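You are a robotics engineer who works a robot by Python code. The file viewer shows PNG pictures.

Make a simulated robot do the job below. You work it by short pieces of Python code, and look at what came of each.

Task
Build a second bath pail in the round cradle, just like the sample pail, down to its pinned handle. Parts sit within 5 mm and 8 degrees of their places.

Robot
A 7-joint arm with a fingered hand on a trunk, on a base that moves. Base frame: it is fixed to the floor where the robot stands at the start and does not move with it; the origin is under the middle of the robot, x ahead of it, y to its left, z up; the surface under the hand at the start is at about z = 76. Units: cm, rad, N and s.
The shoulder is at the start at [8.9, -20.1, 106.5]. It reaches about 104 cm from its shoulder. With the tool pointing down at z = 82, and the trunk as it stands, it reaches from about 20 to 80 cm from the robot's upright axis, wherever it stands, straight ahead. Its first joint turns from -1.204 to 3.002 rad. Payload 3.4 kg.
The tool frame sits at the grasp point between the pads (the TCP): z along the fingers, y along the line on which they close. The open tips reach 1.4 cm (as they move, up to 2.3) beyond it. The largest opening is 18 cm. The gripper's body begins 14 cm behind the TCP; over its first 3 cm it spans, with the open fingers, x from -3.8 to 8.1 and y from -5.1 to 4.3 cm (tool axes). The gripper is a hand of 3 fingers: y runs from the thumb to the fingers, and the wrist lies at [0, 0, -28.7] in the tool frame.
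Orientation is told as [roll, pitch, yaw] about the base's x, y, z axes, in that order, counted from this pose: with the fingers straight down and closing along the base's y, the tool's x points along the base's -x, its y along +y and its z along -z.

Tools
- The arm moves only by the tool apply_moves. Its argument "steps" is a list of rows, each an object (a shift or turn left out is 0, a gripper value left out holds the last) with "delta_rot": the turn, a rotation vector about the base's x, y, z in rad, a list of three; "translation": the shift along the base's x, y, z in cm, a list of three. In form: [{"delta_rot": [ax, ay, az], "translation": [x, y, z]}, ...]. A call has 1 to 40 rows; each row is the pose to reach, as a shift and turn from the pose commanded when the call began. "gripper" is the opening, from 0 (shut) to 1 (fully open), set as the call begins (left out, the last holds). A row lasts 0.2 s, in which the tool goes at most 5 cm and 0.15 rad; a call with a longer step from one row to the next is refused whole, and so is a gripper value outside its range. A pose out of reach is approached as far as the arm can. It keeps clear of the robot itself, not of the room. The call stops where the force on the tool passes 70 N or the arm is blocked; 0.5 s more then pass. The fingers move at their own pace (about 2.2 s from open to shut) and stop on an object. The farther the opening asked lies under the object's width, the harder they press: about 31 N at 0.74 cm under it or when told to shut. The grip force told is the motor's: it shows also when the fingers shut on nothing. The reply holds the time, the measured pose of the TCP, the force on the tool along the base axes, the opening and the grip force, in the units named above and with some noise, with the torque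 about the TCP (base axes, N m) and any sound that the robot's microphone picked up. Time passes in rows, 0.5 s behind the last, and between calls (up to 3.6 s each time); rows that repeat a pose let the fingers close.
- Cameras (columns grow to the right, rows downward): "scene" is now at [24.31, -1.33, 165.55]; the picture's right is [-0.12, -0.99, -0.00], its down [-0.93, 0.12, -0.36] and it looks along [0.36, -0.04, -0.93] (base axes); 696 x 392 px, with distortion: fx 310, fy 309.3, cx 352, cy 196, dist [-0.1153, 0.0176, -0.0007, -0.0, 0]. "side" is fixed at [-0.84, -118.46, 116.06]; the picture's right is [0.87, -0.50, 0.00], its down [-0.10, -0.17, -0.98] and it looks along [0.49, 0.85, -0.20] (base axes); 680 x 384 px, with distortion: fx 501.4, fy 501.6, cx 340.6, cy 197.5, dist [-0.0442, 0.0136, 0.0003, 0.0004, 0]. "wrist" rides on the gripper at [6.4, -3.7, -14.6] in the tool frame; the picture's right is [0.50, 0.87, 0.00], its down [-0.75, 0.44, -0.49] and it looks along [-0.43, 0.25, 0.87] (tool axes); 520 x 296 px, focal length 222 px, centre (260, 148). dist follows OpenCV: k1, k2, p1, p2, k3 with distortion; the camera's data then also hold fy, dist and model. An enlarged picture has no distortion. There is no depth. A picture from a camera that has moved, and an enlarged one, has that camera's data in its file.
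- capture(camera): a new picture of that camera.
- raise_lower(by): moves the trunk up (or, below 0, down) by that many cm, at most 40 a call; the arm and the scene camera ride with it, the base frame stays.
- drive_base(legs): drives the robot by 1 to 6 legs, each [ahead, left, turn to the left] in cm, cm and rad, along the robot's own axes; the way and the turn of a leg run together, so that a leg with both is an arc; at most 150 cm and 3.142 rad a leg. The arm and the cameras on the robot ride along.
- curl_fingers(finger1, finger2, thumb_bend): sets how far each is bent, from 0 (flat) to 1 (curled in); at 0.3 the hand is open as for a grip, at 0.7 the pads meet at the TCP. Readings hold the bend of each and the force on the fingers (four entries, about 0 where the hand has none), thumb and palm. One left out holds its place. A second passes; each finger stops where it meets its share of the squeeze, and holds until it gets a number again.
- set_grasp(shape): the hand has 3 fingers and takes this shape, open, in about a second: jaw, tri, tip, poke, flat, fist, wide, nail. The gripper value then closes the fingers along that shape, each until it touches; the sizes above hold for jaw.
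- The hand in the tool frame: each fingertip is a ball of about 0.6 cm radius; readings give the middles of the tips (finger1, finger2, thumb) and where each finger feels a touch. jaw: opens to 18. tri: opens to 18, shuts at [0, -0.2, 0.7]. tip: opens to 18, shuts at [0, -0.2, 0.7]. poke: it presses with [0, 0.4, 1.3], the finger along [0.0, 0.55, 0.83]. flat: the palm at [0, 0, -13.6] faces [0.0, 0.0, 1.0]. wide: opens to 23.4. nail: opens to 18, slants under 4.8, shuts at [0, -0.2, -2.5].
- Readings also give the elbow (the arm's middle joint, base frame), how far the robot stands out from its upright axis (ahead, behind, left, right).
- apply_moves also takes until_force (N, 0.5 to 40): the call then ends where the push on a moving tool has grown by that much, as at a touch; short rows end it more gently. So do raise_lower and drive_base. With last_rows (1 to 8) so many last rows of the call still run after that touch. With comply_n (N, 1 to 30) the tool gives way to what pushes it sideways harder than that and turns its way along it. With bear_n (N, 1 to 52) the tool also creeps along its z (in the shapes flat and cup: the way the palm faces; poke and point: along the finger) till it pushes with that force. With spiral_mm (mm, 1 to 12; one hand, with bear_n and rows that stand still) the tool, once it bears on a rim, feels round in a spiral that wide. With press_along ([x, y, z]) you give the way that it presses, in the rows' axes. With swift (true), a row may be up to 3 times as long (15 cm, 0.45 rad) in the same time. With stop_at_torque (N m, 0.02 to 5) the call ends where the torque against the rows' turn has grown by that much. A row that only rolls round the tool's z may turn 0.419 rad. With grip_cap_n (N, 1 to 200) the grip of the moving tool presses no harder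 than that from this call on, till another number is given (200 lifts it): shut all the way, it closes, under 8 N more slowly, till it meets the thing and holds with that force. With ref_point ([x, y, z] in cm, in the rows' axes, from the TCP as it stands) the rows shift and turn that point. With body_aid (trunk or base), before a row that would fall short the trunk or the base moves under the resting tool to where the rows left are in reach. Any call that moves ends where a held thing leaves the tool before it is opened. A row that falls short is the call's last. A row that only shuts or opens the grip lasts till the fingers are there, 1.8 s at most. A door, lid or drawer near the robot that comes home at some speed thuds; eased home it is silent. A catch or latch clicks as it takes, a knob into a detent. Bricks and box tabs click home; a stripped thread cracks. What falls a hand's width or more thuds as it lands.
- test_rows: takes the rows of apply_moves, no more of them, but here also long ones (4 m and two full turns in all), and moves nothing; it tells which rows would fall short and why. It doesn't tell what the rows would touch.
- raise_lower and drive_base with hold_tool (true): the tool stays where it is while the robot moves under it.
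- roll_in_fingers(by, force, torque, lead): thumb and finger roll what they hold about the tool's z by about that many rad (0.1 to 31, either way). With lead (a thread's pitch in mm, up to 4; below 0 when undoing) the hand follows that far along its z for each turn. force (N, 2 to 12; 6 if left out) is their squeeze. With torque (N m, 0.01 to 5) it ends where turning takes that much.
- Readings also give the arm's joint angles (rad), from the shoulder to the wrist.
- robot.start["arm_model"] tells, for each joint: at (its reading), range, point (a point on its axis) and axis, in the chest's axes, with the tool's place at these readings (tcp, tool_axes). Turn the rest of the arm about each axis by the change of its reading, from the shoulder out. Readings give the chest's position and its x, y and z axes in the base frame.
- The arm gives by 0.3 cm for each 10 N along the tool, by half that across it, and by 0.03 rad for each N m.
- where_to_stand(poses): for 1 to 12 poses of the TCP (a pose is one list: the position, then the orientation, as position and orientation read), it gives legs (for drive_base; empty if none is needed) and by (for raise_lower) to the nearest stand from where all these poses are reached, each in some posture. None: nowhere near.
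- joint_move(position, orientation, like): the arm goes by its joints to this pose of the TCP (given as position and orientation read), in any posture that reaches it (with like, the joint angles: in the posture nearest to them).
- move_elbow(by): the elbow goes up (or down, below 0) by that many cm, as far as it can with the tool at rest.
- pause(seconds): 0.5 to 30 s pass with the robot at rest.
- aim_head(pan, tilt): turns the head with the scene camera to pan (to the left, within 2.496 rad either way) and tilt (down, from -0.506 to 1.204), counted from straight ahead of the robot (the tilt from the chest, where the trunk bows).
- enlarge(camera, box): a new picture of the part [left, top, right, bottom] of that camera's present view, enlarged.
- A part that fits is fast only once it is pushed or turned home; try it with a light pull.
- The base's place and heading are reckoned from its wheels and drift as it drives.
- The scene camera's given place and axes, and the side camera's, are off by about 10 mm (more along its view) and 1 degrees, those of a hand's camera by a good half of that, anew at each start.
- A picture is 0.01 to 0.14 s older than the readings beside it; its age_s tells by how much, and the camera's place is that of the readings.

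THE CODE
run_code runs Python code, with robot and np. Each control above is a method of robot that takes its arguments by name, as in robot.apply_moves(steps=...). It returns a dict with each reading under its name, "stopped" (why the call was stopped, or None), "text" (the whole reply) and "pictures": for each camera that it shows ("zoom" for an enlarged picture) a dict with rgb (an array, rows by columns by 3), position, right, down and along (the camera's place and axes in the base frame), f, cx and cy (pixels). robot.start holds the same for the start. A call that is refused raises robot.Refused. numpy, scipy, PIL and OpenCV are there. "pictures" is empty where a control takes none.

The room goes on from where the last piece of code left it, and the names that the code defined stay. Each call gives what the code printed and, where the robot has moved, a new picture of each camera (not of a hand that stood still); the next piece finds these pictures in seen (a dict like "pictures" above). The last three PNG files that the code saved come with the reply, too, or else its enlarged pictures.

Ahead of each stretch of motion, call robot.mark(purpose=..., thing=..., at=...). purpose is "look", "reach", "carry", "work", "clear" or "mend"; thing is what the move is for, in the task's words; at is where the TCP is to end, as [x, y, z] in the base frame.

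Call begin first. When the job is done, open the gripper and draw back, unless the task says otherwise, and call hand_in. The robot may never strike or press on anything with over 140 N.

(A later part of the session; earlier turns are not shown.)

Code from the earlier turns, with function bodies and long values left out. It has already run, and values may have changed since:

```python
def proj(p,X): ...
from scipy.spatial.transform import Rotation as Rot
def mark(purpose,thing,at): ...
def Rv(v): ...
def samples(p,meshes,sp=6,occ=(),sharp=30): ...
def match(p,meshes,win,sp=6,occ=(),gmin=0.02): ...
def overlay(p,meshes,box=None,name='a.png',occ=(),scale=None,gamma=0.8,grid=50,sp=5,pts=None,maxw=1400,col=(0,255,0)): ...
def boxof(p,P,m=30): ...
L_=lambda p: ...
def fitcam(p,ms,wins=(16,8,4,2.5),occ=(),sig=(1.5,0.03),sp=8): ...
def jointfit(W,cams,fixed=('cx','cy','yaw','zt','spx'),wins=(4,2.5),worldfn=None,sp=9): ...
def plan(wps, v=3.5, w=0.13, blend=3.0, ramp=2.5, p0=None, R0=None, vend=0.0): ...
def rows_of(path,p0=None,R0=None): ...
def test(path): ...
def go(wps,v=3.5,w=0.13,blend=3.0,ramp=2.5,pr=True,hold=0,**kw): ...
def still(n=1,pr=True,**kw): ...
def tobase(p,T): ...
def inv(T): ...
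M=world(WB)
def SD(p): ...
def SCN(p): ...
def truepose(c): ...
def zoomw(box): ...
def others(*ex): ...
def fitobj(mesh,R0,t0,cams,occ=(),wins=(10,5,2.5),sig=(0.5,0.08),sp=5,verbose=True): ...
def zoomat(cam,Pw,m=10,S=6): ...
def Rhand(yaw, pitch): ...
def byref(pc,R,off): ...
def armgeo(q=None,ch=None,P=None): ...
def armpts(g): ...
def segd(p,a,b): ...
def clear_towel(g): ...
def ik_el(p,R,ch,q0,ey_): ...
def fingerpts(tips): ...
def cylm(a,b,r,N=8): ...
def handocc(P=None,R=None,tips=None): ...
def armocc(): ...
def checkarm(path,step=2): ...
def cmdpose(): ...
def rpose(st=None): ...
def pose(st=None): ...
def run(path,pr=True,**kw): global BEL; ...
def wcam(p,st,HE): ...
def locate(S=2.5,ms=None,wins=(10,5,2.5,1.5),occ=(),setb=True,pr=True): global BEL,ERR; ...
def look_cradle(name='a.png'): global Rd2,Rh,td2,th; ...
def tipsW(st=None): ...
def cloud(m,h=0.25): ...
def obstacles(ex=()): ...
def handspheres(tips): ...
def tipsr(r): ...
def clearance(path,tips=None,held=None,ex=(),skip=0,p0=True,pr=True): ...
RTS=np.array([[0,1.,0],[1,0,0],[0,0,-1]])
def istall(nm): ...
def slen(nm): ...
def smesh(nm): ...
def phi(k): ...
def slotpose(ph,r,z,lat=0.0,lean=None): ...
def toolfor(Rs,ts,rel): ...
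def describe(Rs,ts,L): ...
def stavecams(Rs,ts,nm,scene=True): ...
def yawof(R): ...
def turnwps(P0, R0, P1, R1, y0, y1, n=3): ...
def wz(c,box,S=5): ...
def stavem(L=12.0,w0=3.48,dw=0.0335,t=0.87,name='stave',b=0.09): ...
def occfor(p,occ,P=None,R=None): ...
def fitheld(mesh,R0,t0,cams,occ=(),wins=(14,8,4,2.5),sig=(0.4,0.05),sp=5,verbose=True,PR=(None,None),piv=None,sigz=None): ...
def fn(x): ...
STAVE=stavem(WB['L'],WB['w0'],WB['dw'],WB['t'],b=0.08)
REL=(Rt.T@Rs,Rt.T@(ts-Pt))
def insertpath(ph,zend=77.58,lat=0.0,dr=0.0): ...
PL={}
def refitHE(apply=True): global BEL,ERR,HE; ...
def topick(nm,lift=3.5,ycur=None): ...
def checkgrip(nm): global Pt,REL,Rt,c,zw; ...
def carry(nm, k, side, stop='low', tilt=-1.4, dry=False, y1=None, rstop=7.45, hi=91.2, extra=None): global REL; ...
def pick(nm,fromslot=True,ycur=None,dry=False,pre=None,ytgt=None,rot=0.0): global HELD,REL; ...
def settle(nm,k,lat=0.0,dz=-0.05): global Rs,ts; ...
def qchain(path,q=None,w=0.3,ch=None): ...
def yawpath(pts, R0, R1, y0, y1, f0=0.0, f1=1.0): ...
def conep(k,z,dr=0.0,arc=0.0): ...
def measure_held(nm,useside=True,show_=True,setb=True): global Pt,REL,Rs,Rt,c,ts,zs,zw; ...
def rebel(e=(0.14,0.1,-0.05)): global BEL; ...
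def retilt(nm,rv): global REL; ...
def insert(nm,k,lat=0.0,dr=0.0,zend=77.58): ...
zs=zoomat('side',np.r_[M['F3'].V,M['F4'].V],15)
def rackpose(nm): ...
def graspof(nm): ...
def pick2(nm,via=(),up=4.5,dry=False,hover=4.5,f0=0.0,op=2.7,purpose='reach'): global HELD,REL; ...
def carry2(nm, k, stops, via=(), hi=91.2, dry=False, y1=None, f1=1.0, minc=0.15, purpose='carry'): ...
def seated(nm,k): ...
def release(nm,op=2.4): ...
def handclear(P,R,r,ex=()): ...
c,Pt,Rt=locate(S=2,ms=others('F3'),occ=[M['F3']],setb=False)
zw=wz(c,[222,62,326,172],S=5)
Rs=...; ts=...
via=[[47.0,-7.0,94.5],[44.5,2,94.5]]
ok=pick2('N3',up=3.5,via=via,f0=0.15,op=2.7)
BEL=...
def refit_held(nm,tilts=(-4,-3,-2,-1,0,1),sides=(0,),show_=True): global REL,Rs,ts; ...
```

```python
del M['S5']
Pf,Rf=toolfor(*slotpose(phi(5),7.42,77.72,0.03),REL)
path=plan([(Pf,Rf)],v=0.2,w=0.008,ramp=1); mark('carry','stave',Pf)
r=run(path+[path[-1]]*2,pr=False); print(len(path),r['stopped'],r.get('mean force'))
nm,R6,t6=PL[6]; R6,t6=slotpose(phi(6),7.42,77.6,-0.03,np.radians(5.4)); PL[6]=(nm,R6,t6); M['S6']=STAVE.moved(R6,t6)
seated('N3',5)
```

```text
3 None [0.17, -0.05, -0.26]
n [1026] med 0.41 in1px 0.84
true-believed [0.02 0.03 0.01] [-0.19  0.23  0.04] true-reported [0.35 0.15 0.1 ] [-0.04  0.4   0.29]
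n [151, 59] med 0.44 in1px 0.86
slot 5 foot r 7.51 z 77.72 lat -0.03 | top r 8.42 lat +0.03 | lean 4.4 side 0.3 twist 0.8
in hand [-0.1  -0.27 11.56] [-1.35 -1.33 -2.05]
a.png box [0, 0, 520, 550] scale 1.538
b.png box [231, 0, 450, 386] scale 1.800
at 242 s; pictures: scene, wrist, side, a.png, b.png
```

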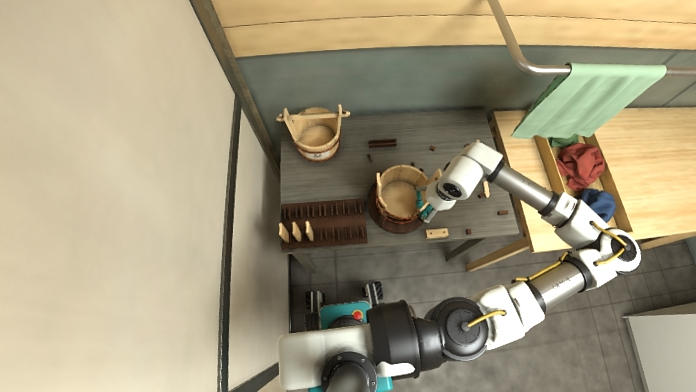

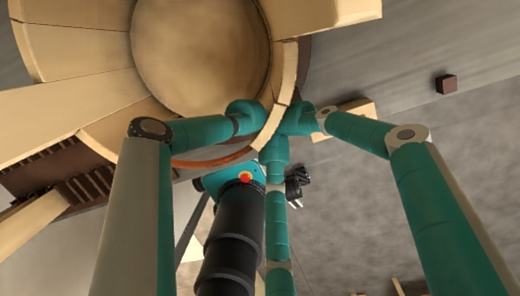

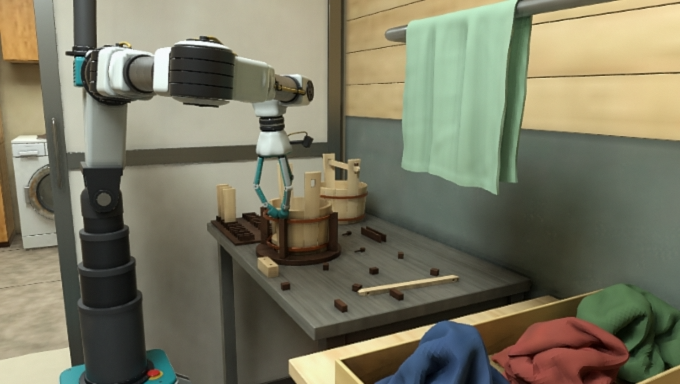

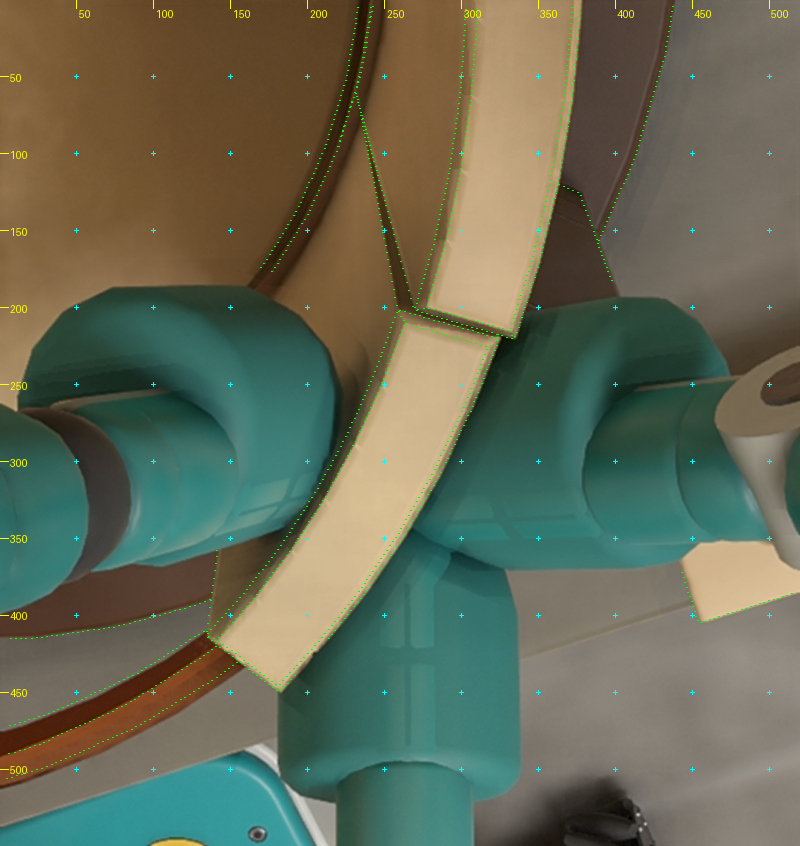

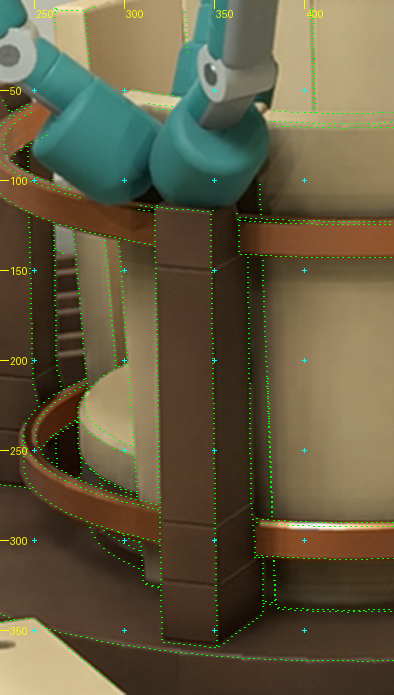

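```python
DEPTH=0.83
release('N3',op=2.1)
ok=pick2('N4',up=4.0,via=[[44.3,4,94.0]],f0=0.1,op=2.7); print(ok)
if ok:
    print(BEL[0],rpose()[0]); rebel((0.16,-0.03,-0.05)); BEL=(BEL[0]-[0,0.08,0.03],BEL[1]); retilt('N4',[-2.1,-0.4,-1.2])
    if carry2('N4',2,[(91.2,-1.2,0.9),(88.0,-0.9,0.85),(84.5,-0.55,0.75),(81.4,-0.25,0.5)],via=[(45.0,10)],f1=0.95): 
        measure_held('N4',show_=False); refit_held('N4',tilts=(-3.5,-2.5,-1.5,-0.5))
```

```text
released 2.11 [0.0, 0.1, 0.1, 0.0, 0.0, 0.1] [0.02, 0.03, -0.21]
clearance hand (np.float64(0.43), 'N4', 16) held (9, '', 0) of 17 rows
clearance hand (np.float64(0.5), 'N5', 16) held (9, '', 0) of 17 rows
towel/rail clearance [16.47 15.19] end q [ 1.55  0.3  -1.6   1.88 -1.65  1.55  0.06] elbow [ 48.89  -6.27 118.55]
at grasp None [-0.1, -0.5, 0.0] [0.1, 0.0, 0.0, 0.0, 0.1, 0.0] [ 0.07 -0.11  0.12] [1.546, 0.298, -1.588, 1.911, -1.663, 1.555, 0.091] [[1.69, 1.0, 0.7], [-1.72, 1.0, 0.72], [0.02, -1.93, 0.74]]
grip 1.24 [7.6, 7.4, 0.0, 0.0, 10.4, 0.2] [[0.53, 0.55, 0.41], [-0.51, 0.42, 0.45], [0.03, -1.18, 0.61]] [[0.23, 0.19, 0.51], [-0.32, 0.24, 0.55], [0.0, -0.83, 0.63]] [-0.18, 0.2, -0.13]
n [445] med 0.40 in1px 0.82
true-believed [-0.23 -0.21  0.11] [ 0.28 -0.01  0.03] true-reported [-0.04 -0.05  0.  ] [-0.11  0.18  0.2 ]
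expected in hand [ 0.18 -0.07 11.75]
True
[44.6  28.95 88.78] [44.64 29.   88.78]
clearance hand (np.float64(3.04), 'S1', 24) held (np.float64(0.31), 'hoopL', 24) of 25 rows
clearance hand (np.float64(5.53), 'S0', 20) held (np.float64(0.86), 'S1', 20) of 21 rows
towel/rail clearance [15.95 12.88] end q [ 1.67  1.01 -1.6   2.23 -1.66  1.61  1.89] elbow [ 34.65 -28.83 122.5 ]
at stop None [-0.6, 0.5, 0.3] [8.0, 7.3, 0.1, 0.0, 13.1, 0.0] 1.31 [1.724, 0.988, -1.625, 2.239, -1.632, 1.616, 1.929]
n [1212] med 0.36 in1px 0.88
true-believed [0.15 0.09 0.04] [-0.32  0.59  0.02] true-reported [0.26 0.07 0.14] [0.09 0.34 0.29]
n [195, 149] med 0.61 in1px 0.74
slot 2 foot r 7.21 z 81.42 lat +0.40 | top r 8.45 lat +0.22 | lean 6.0 side -0.9 twist 3.8
in hand [ 0.14 -0.32 11.79] [-0.89  0.21 -1.34]
-3.5 0 0.524 slot 2 foot r 7.27 z 81.41 lat +0.34 | top r 8.45 lat +0.23 | lean 5.7 side -0.5 twist 3.9
-2.5 0 0.548 slot 2 foot r 7.21 z 81.41 lat +0.40 | top r 8.45 lat +0.22 | lean 6.0 side -0.9 twist 3.8
-1.5 0 0.553 slot 2 foot r 7.21 z 81.41 lat +0.40 | top r 8.45 lat +0.22 | lean 6.0 side -0.9 twist 3.8
-0.5 0 0.556 slot 2 foot r 7.21 z 81.41 lat +0.40 | top r 8.45 lat +0.22 | lean 6.0 side -0.9 twist 3.8
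slot 2 foot r 7.21 z 81.41 lat +0.40 | top r 8.45 lat +0.22 | lean 6.0 side -0.9 twist 3.8
in hand [ 0.14 -0.32 11.81] [-0.88  0.24 -1.31]
a.png box [0, 0, 520, 550] scale 1.538
b.png box [251, 0, 442, 386] scale 1.800
at 254 s; pictures: scene, wrist, side, a.png, b.png
```

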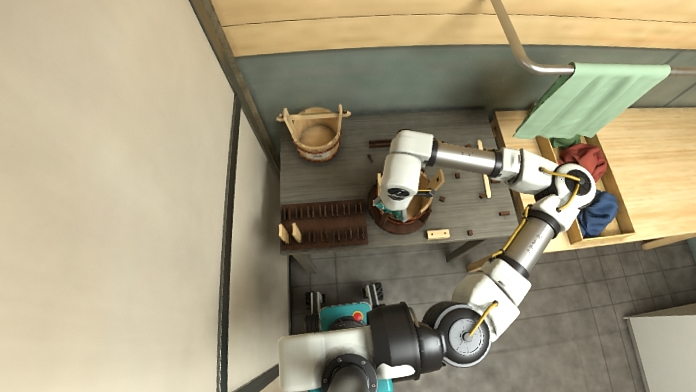

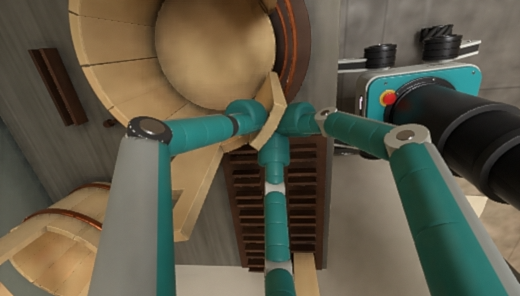

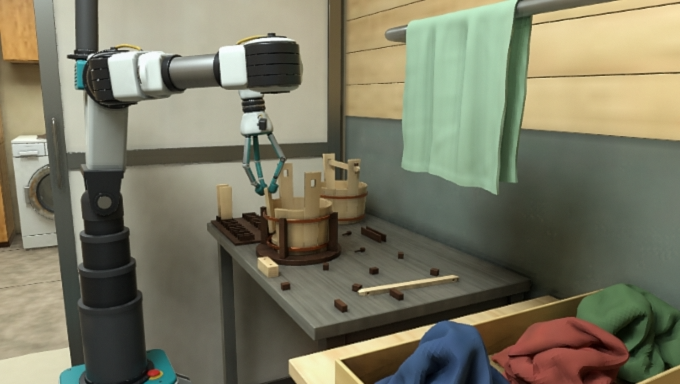

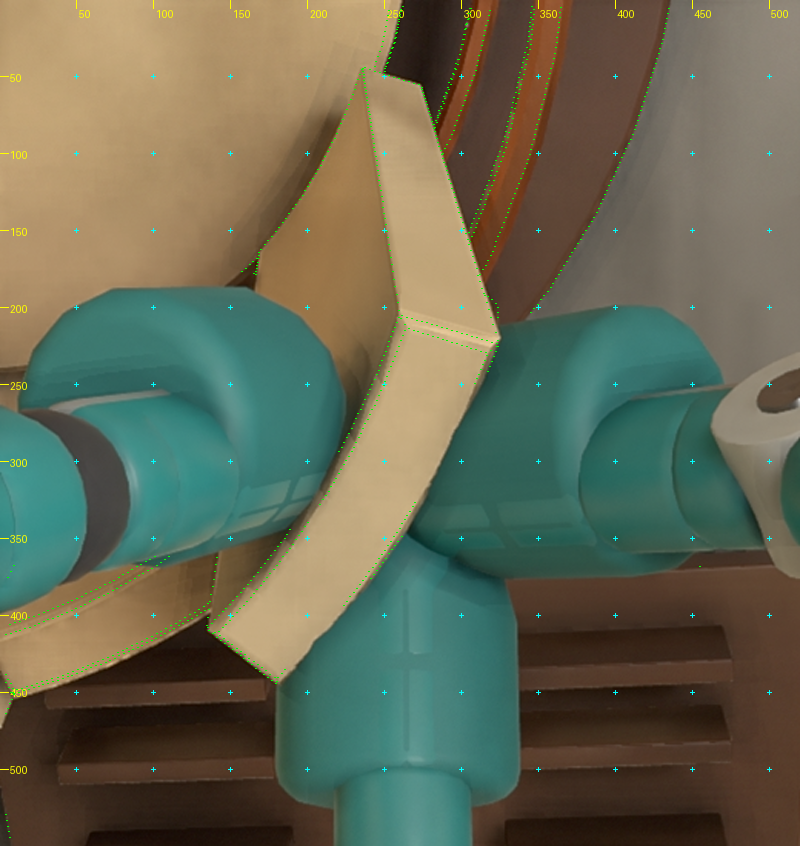

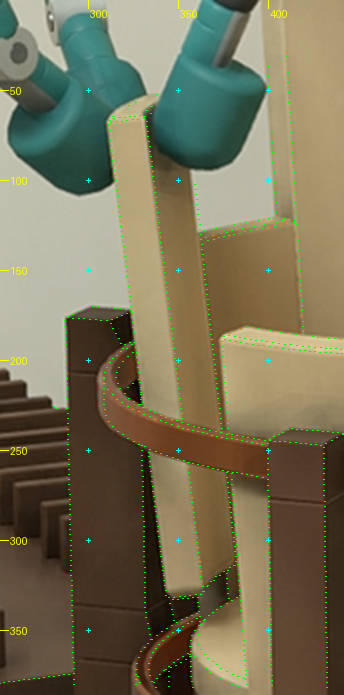

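```python
insert('N4',2,lat=-0.05,dr=0.03,zend=77.6); seated('N4',2)
```

```text
inserted None [0.2, -0.12, -0.28] [8.0, 7.2, 0.0, 0.0, 13.3, 0.0] 10 rows
n [1376] med 0.44 in1px 0.86
true-believed [-0.06 -0.06 -0.03] [0.2  0.1  0.07] true-reported [ 0.27 -0.06  0.02] [0.13 0.43 0.32]
n [169, 113] med 0.45 in1px 0.85
slot 2 foot r 7.45 z 77.61 lat +0.02 | top r 8.47 lat +0.08 | lean 4.9 side 0.3 twist 0.5
in hand [ 0.14 -0.36 11.76] [-0.79  0.   -1.75]
a.png box [0, 0, 520, 550] scale 1.538
b.png box [245, 0, 436, 386] scale 1.800
at 257 s; pictures: scene, wrist, side, a.png, b.png
```

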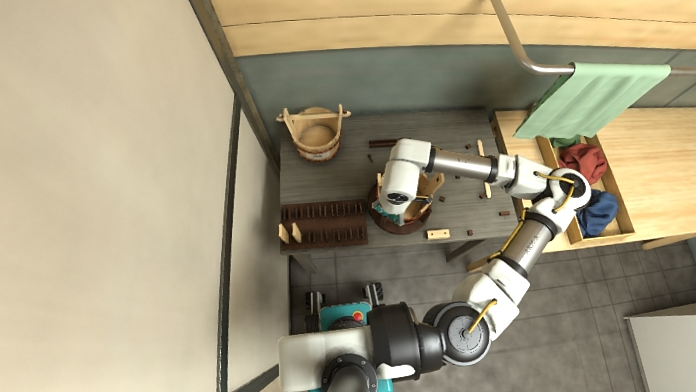

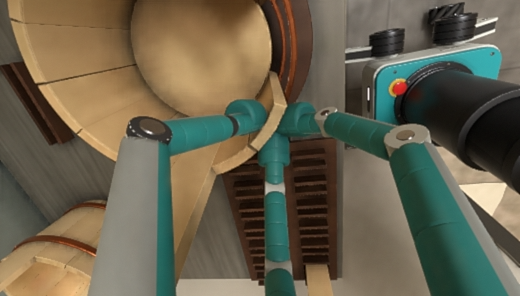

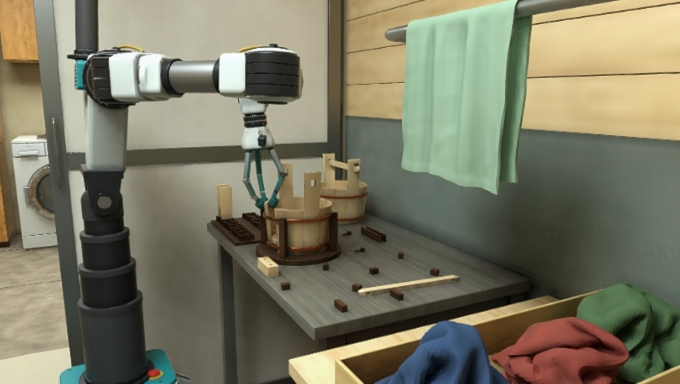

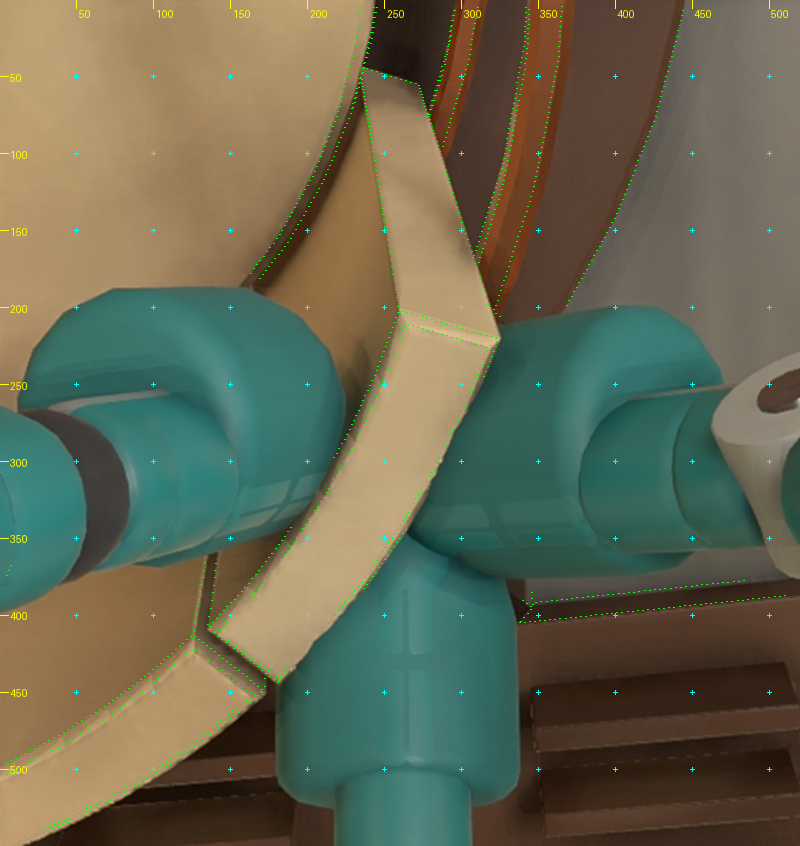

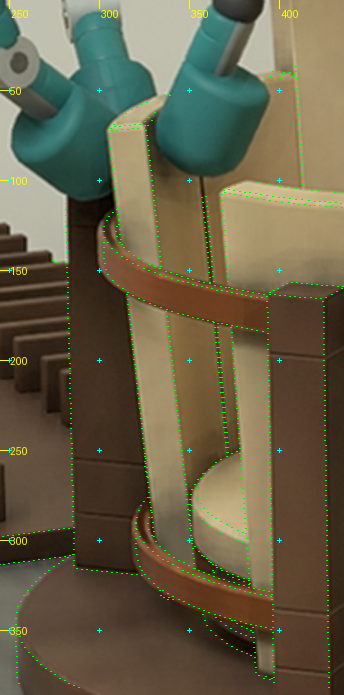

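```python
DEPTH=1.0
release('N4',op=2.1)
ok=pick2('N5',up=4.0,via=[[44.5,8,94.5]],f0=0.1,op=2.7); print(ok)
if ok:
    print(BEL[0],rpose()[0]); rebel((0.18,-0.03,-0.05)); BEL=(BEL[0]-[0,0.05,0.0],BEL[1]); retilt('N5',[-1.8,-0.3,-1.2])
    if carry2('N5',3,[(91.2,-1.2,0.9),(88.0,-0.9,0.85),(84.5,-0.55,0.75),(81.4,-0.22,0.5)],via=[(44.5,10)],f1=0.95): 
        measure_held('N5',show_=False); refit_held('N5',tilts=(-3.5,-2.5,-1.5,-0.5))
```

```text
released 2.11 [0.0, 0.0, 0.0, 0.0, 0.0, 0.0] [-0.06, 0.13, -0.02]
clearance hand (np.float64(0.38), 'N6', 22) held (9, '', 0) of 23 rows
clearance hand (np.float64(0.38), 'N6', 22) held (9, '', 0) of 23 rows
towel/rail clearance [15.2  13.49] end q [ 1.6   0.18 -1.63  1.79 -1.61  1.52  0.09] elbow [ 50.04  -1.93 119.33]
at grasp None [-0.5, -0.4, -0.7] [0.0, 0.1, 0.1, 0.0, 0.0, 0.2] [-0.03  0.04  0.04] [1.595, 0.188, -1.625, 1.813, -1.614, 1.51, 0.106] [[1.67, 1.01, 0.7], [-1.77, 0.96, 0.7], [0.0, -1.99, 0.72]]
grip 1.25 [7.0, 6.7, 0.1, 0.0, 10.5, 0.1] [[0.45, 0.45, 0.54], [-0.5, 0.49, 0.52], [0.03, -1.08, 0.6]] [[0.44, 0.2, 0.41], [-0.41, 0.21, 0.55], [0.02, -0.84, 0.65]] [-0.01, -0.09, 0.15]
n [279] med 0.40 in1px 0.94
true-believed [-0.25 -0.16 -0.2 ] [ 0.42  0.5  -0.23] true-reported [-0.03 -0.18 -0.2 ] [-0.29  0.07  0.11]
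expected in hand [ 0.2  -0.07 11.27]
True
[44.76 33.18 88.31] [44.79 33.36 88.51]
clearance hand (np.float64(2.55), 'S2', 22) held (np.float64(0.28), 'hoopL', 22) of 23 rows
clearance hand (np.float64(4.94), 'N6', 4) held (np.float64(0.73), 'S2', 18) of 19 rows
towel/rail clearance [16.06 13.02] end q [ 1.68  1.2  -1.59  2.31 -1.66  1.55  1.33] elbow [ 28.52 -32.66 121.6 ]
at stop None [-0.8, 0.4, -0.4] [7.1, 6.6, 0.0, 0.0, 12.4, 0.0] 1.21 [1.63, 1.182, -1.52, 2.32, -1.658, 1.595, 1.361]
n [1310] med 0.44 in1px 0.80
true-believed [0.13 0.03 0.09] [-0.41  0.42  0.33] true-reported [0.16 0.09 0.06] [-0.04  0.24  0.2 ]
n [225, 150] med 0.47 in1px 0.69
slot 3 foot r 7.53 z 81.34 lat +0.63 | top r 8.41 lat +0.39 | lean 4.4 side -1.2 twist 4.1
in hand [ 0.33 -0.03 11.41] [-2.2   0.69 -1.41]
-3.5 0 0.41 slot 3 foot r 7.62 z 81.31 lat +0.54 | top r 8.37 lat +0.40 | lean 3.7 side -0.7 twist 3.2
-2.5 0 0.469 slot 3 foot r 7.53 z 81.32 lat +0.63 | top r 8.41 lat +0.38 | lean 4.4 side -1.2 twist 4.0
-1.5 0 0.471 slot 3 foot r 7.52 z 81.33 lat +0.63 | top r 8.42 lat +0.38 | lean 4.4 side -1.2 twist 4.2
-0.5 0 0.389 slot 3 foot r 7.50 z 81.33 lat +0.36 | top r 8.42 lat +0.41 | lean 4.4 side 0.2 twist 3.8
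slot 3 foot r 7.52 z 81.33 lat +0.63 | top r 8.42 lat +0.38 | lean 4.4 side -1.2 twist 4.2
in hand [ 0.33 -0.03 11.42] [-2.17  0.71 -1.43]
a.png box [0, 0, 520, 550] scale 1.538
b.png box [252, 0, 434, 386] scale 1.800
at 270 s; pictures: scene, wrist, side, a.png, b.png
```

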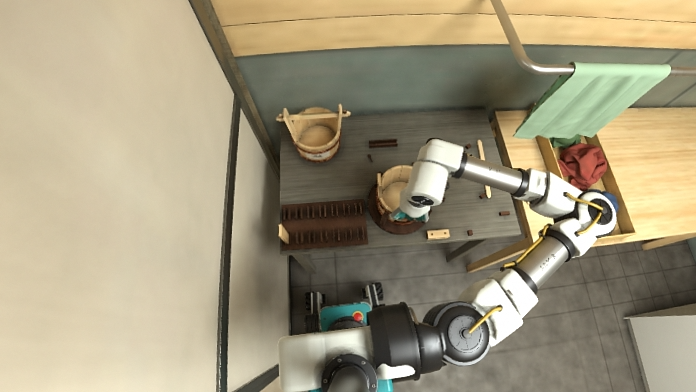

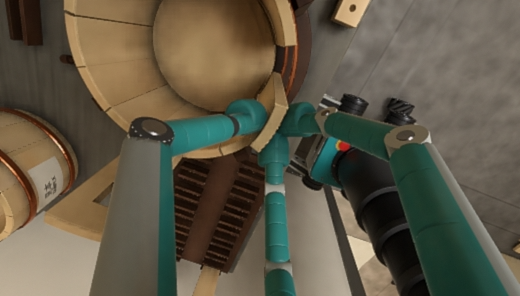

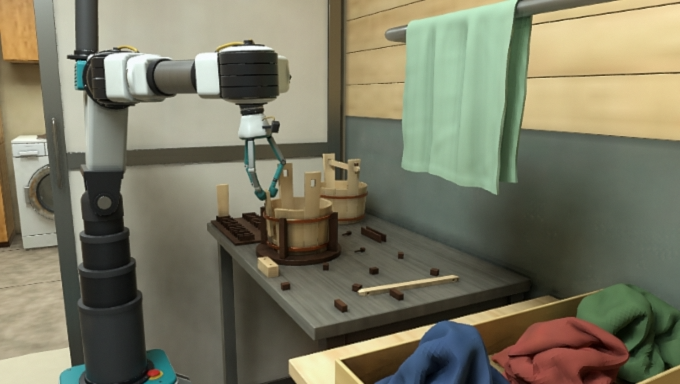

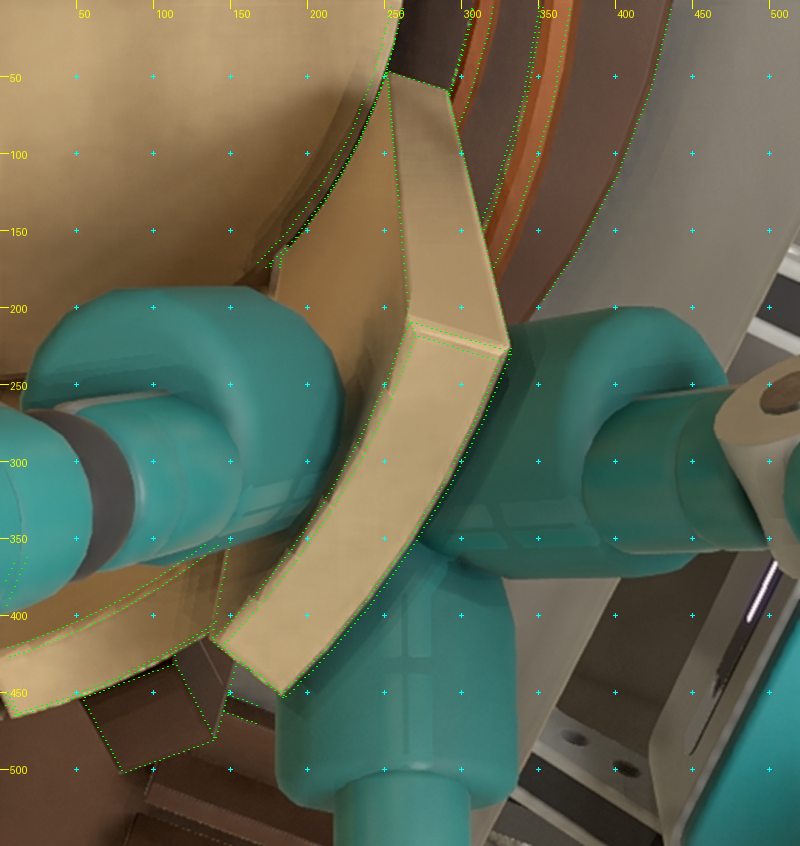

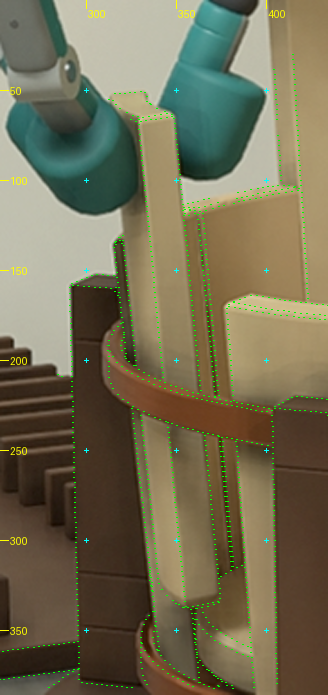

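```python
insert('N5',3,lat=-0.1,dr=0.03,zend=77.58); seated('N5',3)
```

```text
inserted None [0.05, -0.01, 0.89] [7.1, 6.6, 0.1, 0.0, 12.6, 0.0] 11 rows
n [1278] med 0.57 in1px 0.79
true-believed [-0.04  0.04  0.03] [ 0.3   0.23 -0.23] true-reported [0.4  0.1  0.09] [0.08 0.48 0.24]
n [176, 129] med 0.69 in1px 0.66
slot 3 foot r 7.50 z 77.54 lat -0.13 | top r 8.53 lat -0.11 | lean 5.0 side 0.1 twist -0.6
in hand [ 0.37 -0.08 11.48] [-1.91  0.86 -1.12]
a.png box [0, 0, 520, 550] scale 1.538
b.png box [251, 0, 430, 386] scale 1.800
at 273 s; pictures: scene, wrist, side, a.png, b.png
```

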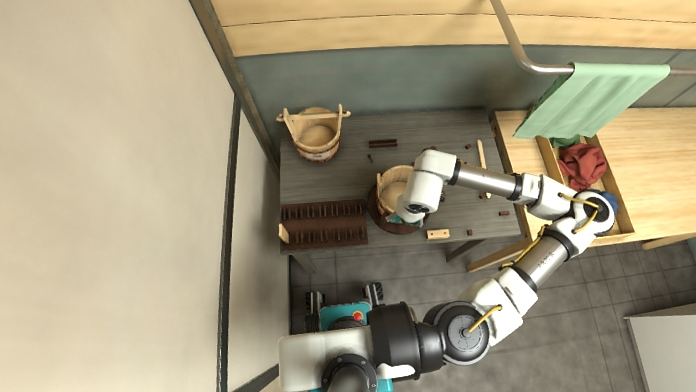

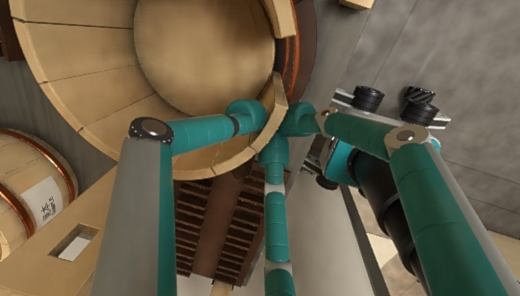

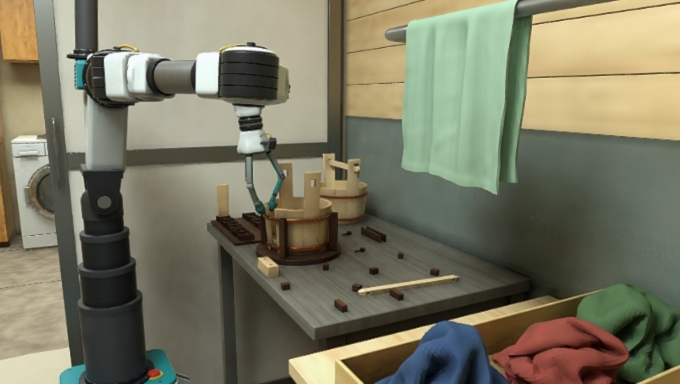

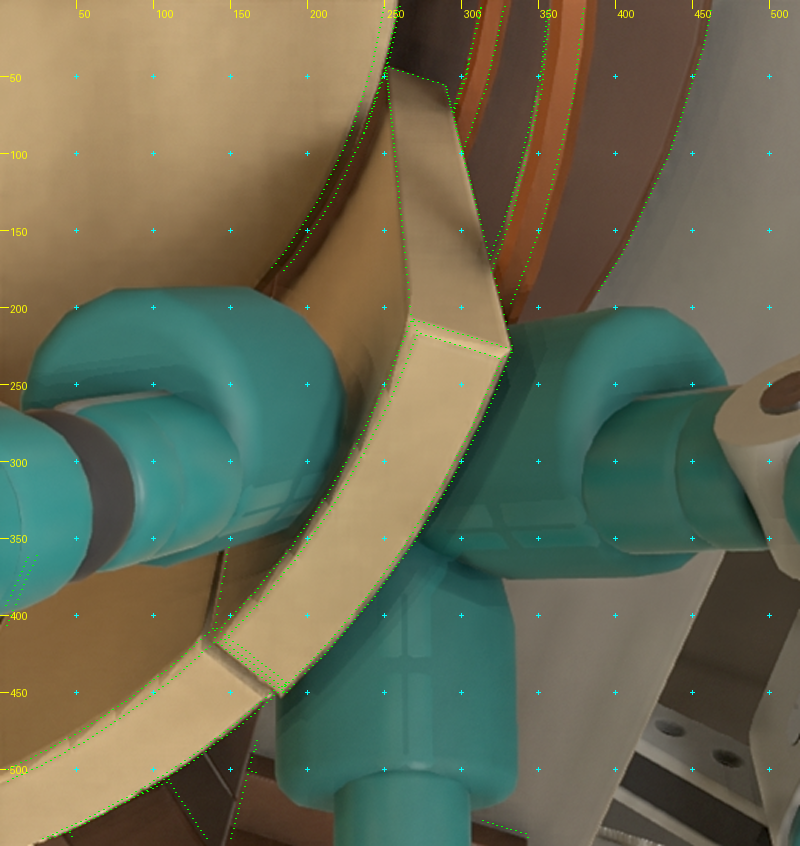

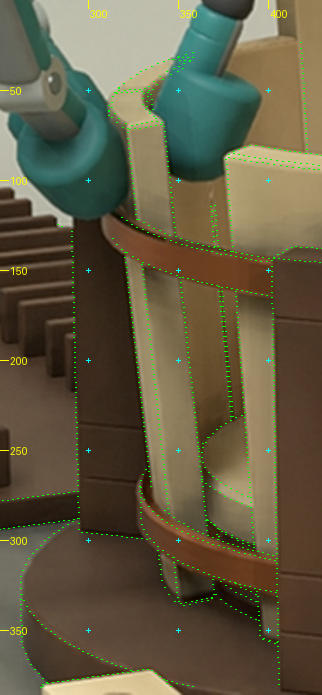

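```python
DEPTH=0.95
release('N5',op=2.3)
ok=pick2('N6',up=4.0,via=[[44.3,8,94.3]],f0=0.05,op=2.7); print(ok)
if ok:
    print(BEL[0],rpose()[0]); rebel((0.18,-0.03,-0.05)); BEL=(BEL[0]-[0,0.05,0.0],BEL[1]); retilt('N6',[-1.9,-0.1,-1.2])
    if carry2('N6',4,[(91.6,-0.15,-0.06),(90.5,-0.15,-0.06)],via=[(44.3,8)],f1=0.95): 
        measure_held('N6',show_=False); refit_held('N6',tilts=(-3.5,-2.5,-1.5,-0.5))
```

```text
released 2.29 [0.0, 0.0, 0.1, 0.1, 0.0, 0.0] [-0.09, -0.15, 0.62]
clearance hand (np.float64(0.43), 'N6', 19) held (9, '', 0) of 20 rows
clearance hand (np.float64(1.94), 'S0', 4) held (9, '', 0) of 20 rows
towel/rail clearance [15.28 14.43] end q [ 1.6   0.07 -1.63  1.68 -1.6   1.51  0.09] elbow [ 50.11   2.24 119.41]
at grasp None [0.3, 0.3, -0.4] [0.0, 0.0, 0.1, 0.1, 0.0, 0.1] [-0.02 -0.09 -0.11] [1.62, 0.08, -1.632, 1.714, -1.597, 1.503, 0.113] [[1.72, 0.91, 0.65], [-1.7, 0.99, 0.72], [-0.01, -2.0, 0.66]]
grip 1.14 [8.3, 6.9, 0.0, 0.1, 11.4, 0.0] [[0.47, 0.51, 0.5], [-0.44, 0.49, 0.51], [0.05, -1.23, 0.78]] [[0.32, 0.17, 0.55], [-0.43, 0.22, 0.58], [0.0, -0.82, 0.67]] [-0.1, -0.08, 0.07]
n [237] med 0.28 in1px 0.94
true-believed [-0.2  -0.32 -0.13] [ 0.62  0.3  -0.05] true-reported [ 0.05 -0.2   0.01] [0.05 0.21 0.12]
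expected in hand [ 0.14 -0.07 11.39]
True
[44.99 37.19 88.43] [44.94 37.39 88.42]
clearance hand (np.float64(6.86), 'S0', 15) held (np.float64(1.08), 'S5', 20) of 21 rows
clearance hand (np.float64(6.86), 'S0', 15) held (9, '', 0) of 17 rows
towel/rail clearance [15.85 12.86] end q [ 1.81  1.35 -1.43  2.27 -1.42  1.7   0.79] elbow [ 23.13 -34.72 122.75]
at stop None [-0.8, 0.0, 0.0] [8.4, 7.3, 0.1, 0.0, 13.9, 0.0] 1.14 [1.744, 1.318, -1.346, 2.292, -1.426, 1.726, 0.836]
n [1188] med 0.44 in1px 0.83
true-believed [ 0.24  0.15 -0.05] [-0.19  0.45  0.19] true-reported [ 0.39 -0.18  0.08] [0.12 0.47 0.24]
n [214, 157] med 0.41 in1px 0.77
slot 4 foot r 8.07 z 90.38 lat -0.28 | top r 9.26 lat -0.33 | lean 5.7 side -0.3 twist -0.2
in hand [ 0.04 -0.23 11.47] [-0.72  0.01 -1.21]
-3.5 0 0.37 slot 4 foot r 8.20 z 90.42 lat -0.23 | top r 9.16 lat -0.28 | lean 4.6 side -0.2 twist -0.2
-2.5 0 0.512 slot 4 foot r 8.07 z 90.36 lat -0.28 | top r 9.26 lat -0.34 | lean 5.7 side -0.3 twist -0.4
-1.5 0 0.536 slot 4 foot r 8.07 z 90.37 lat -0.28 | top r 9.26 lat -0.34 | lean 5.7 side -0.3 twist -0.2
-0.5 0 0.537 slot 4 foot r 8.07 z 90.37 lat -0.28 | top r 9.26 lat -0.34 | lean 5.7 side -0.3 twist -0.2
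slot 4 foot r 8.07 z 90.37 lat -0.28 | top r 9.26 lat -0.34 | lean 5.7 side -0.3 twist -0.2
in hand [ 0.04 -0.23 11.48] [-0.7   0.03 -1.24]
a.png box [0, 0, 520, 550] scale 1.538
b.png box [237, 0, 451, 386] scale 1.800
at 285 s; pictures: scene, wrist, side, a.png, b.png
```

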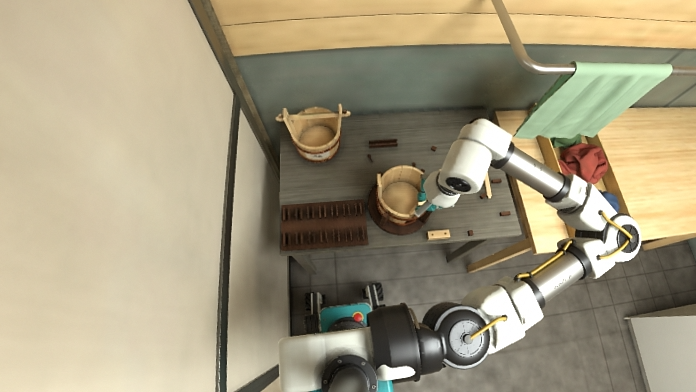

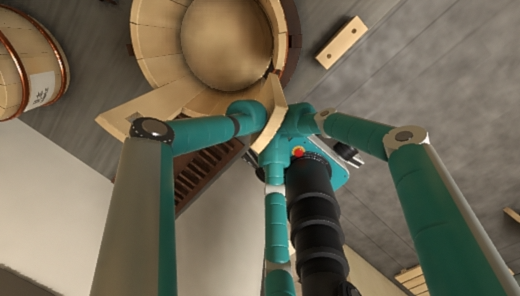

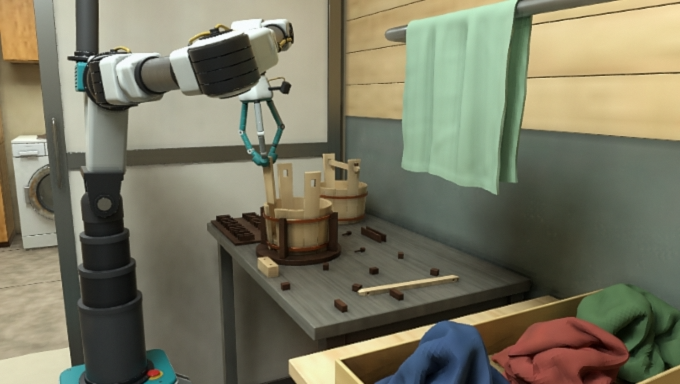

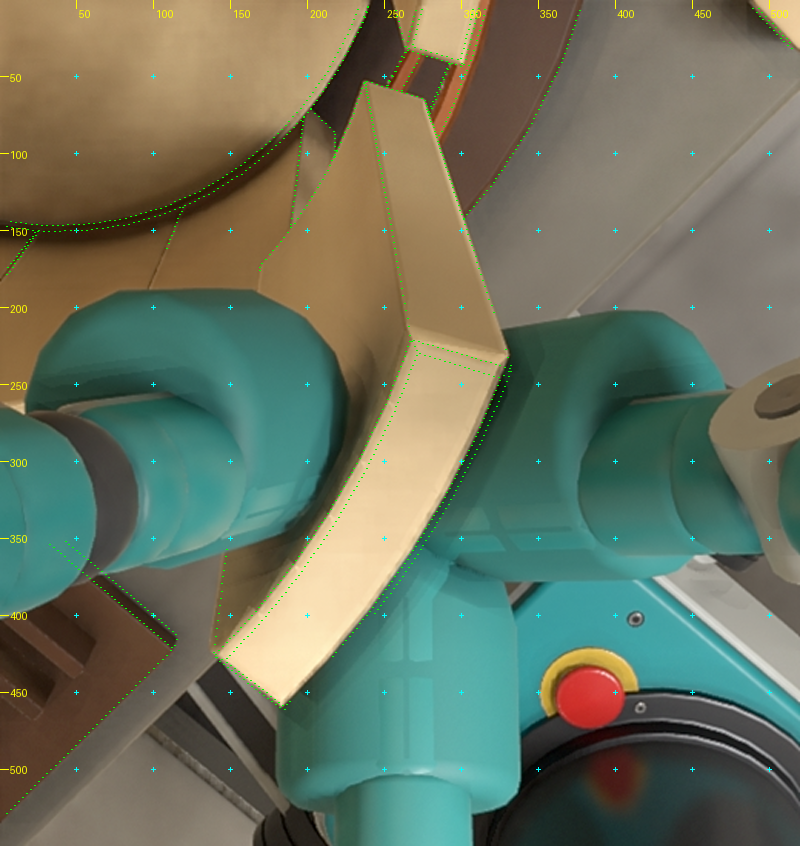

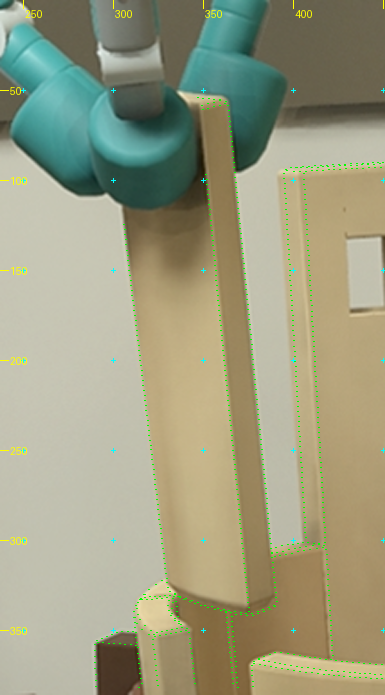

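```python
wps=[toolfor(*conep(4,90.05,-0.17,-0.05),REL)+(0.25,),toolfor(*conep(4,89.0,-0.17,-0.05),REL)+(0.4,),toolfor(*conep(4,86.4,-0.2,-0.05),REL)+(0.5,),toolfor(*conep(4,81.3,-0.14,-0.05),REL)+(0.5,)]
path=plan(wps,v=0.5,w=0.012,blend=0.15,ramp=1); mark('carry','stave',path[-1][0]); print(len(path))
r=run(path+[path[-1]],pr=False,until_force=4); print(r['stopped'],r['wrist_force'],r['finger forces'])
measure_held('N6')
```

```text
21
None [0.8, 0.0, -0.5] [8.3, 7.3, 0.0, 0.0, 13.9, 0.0]
n [1145] med 0.42 in1px 0.82
true-believed [-0.09  0.02  0.07] [-0.03 -0.26  0.18] true-reported [0.37 0.16 0.1 ] [0.09 0.25 0.28]
n [203, 93] med 0.49 in1px 0.75
slot 4 foot r 7.64 z 81.41 lat -0.13 | top r 8.69 lat -0.04 | lean 5.1 side 0.4 twist -0.5
in hand [-0.02 -0.23 11.44] [-0.86 -0.5  -0.95]
a.png box [0, 0, 520, 550] scale 1.538
b.png box [236, 0, 444, 386] scale 1.800
at 289 s; pictures: scene, wrist, side, a.png, b.png
```

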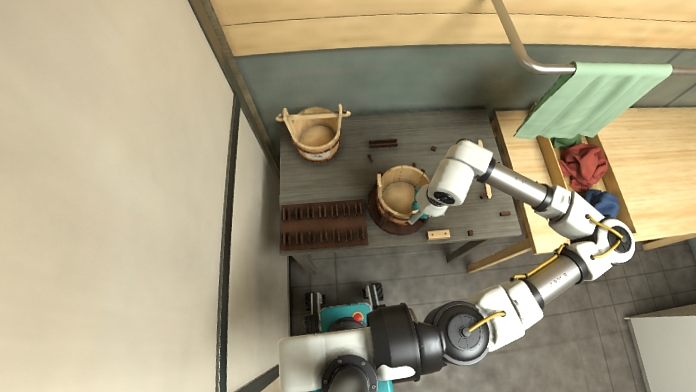

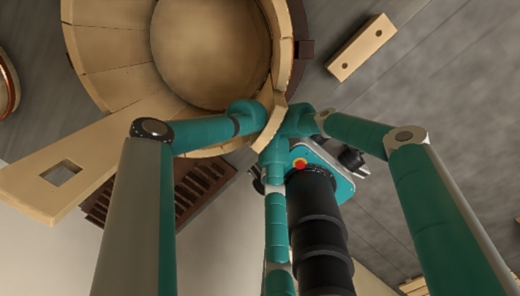

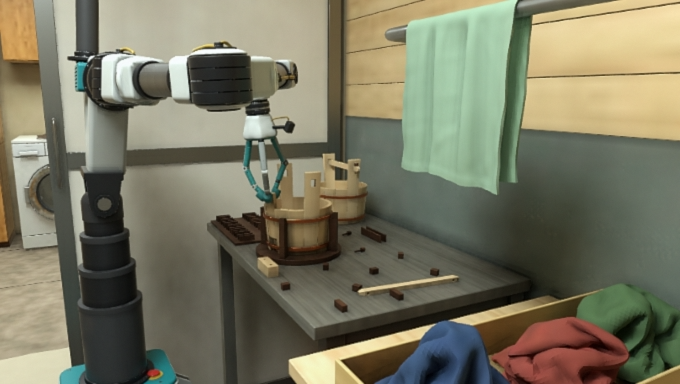

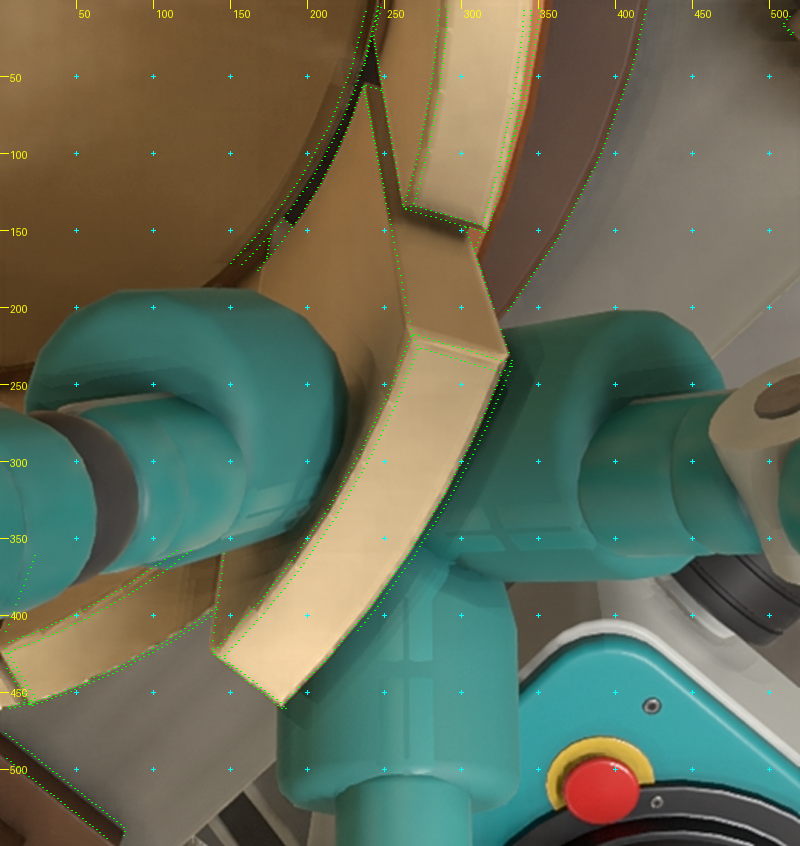

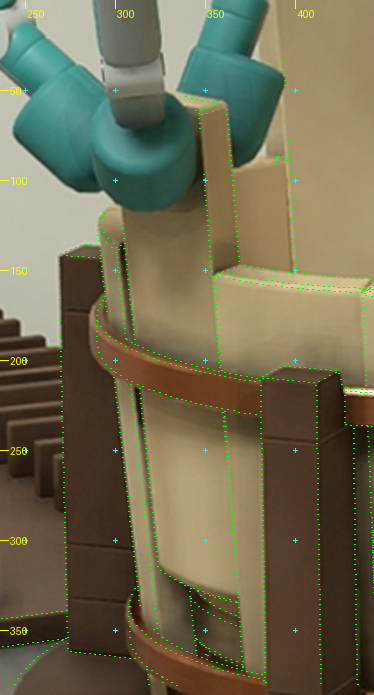

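```python
insert('N6',4,lat=-0.06,dr=0.03,zend=77.52); seated('N6',4)
```

```text
inserted None [0.03, 0.24, 0.5] [8.2, 7.5, 0.0, 0.1, 14.2, 0.1] 8 rows
n [1201] med 0.41 in1px 0.82
true-believed [-0.09  0.02 -0.  ] [-0.01 -0.03 -0.45] true-reported [0.42 0.08 0.07] [-0.01  0.3   0.13]
n [181, 73] med 0.38 in1px 0.77
slot 4 foot r 7.53 z 77.61 lat -0.02 | top r 8.50 lat -0.03 | lean 4.6 side -0.0 twist -0.2
in hand [ 0.04 -0.23 11.35] [-1.26 -0.5  -1.17]
a.png box [0, 0, 520, 550] scale 1.538
b.png box [238, 0, 444, 386] scale 1.800
at 291 s; pictures: scene, wrist, side, a.png, b.png
```

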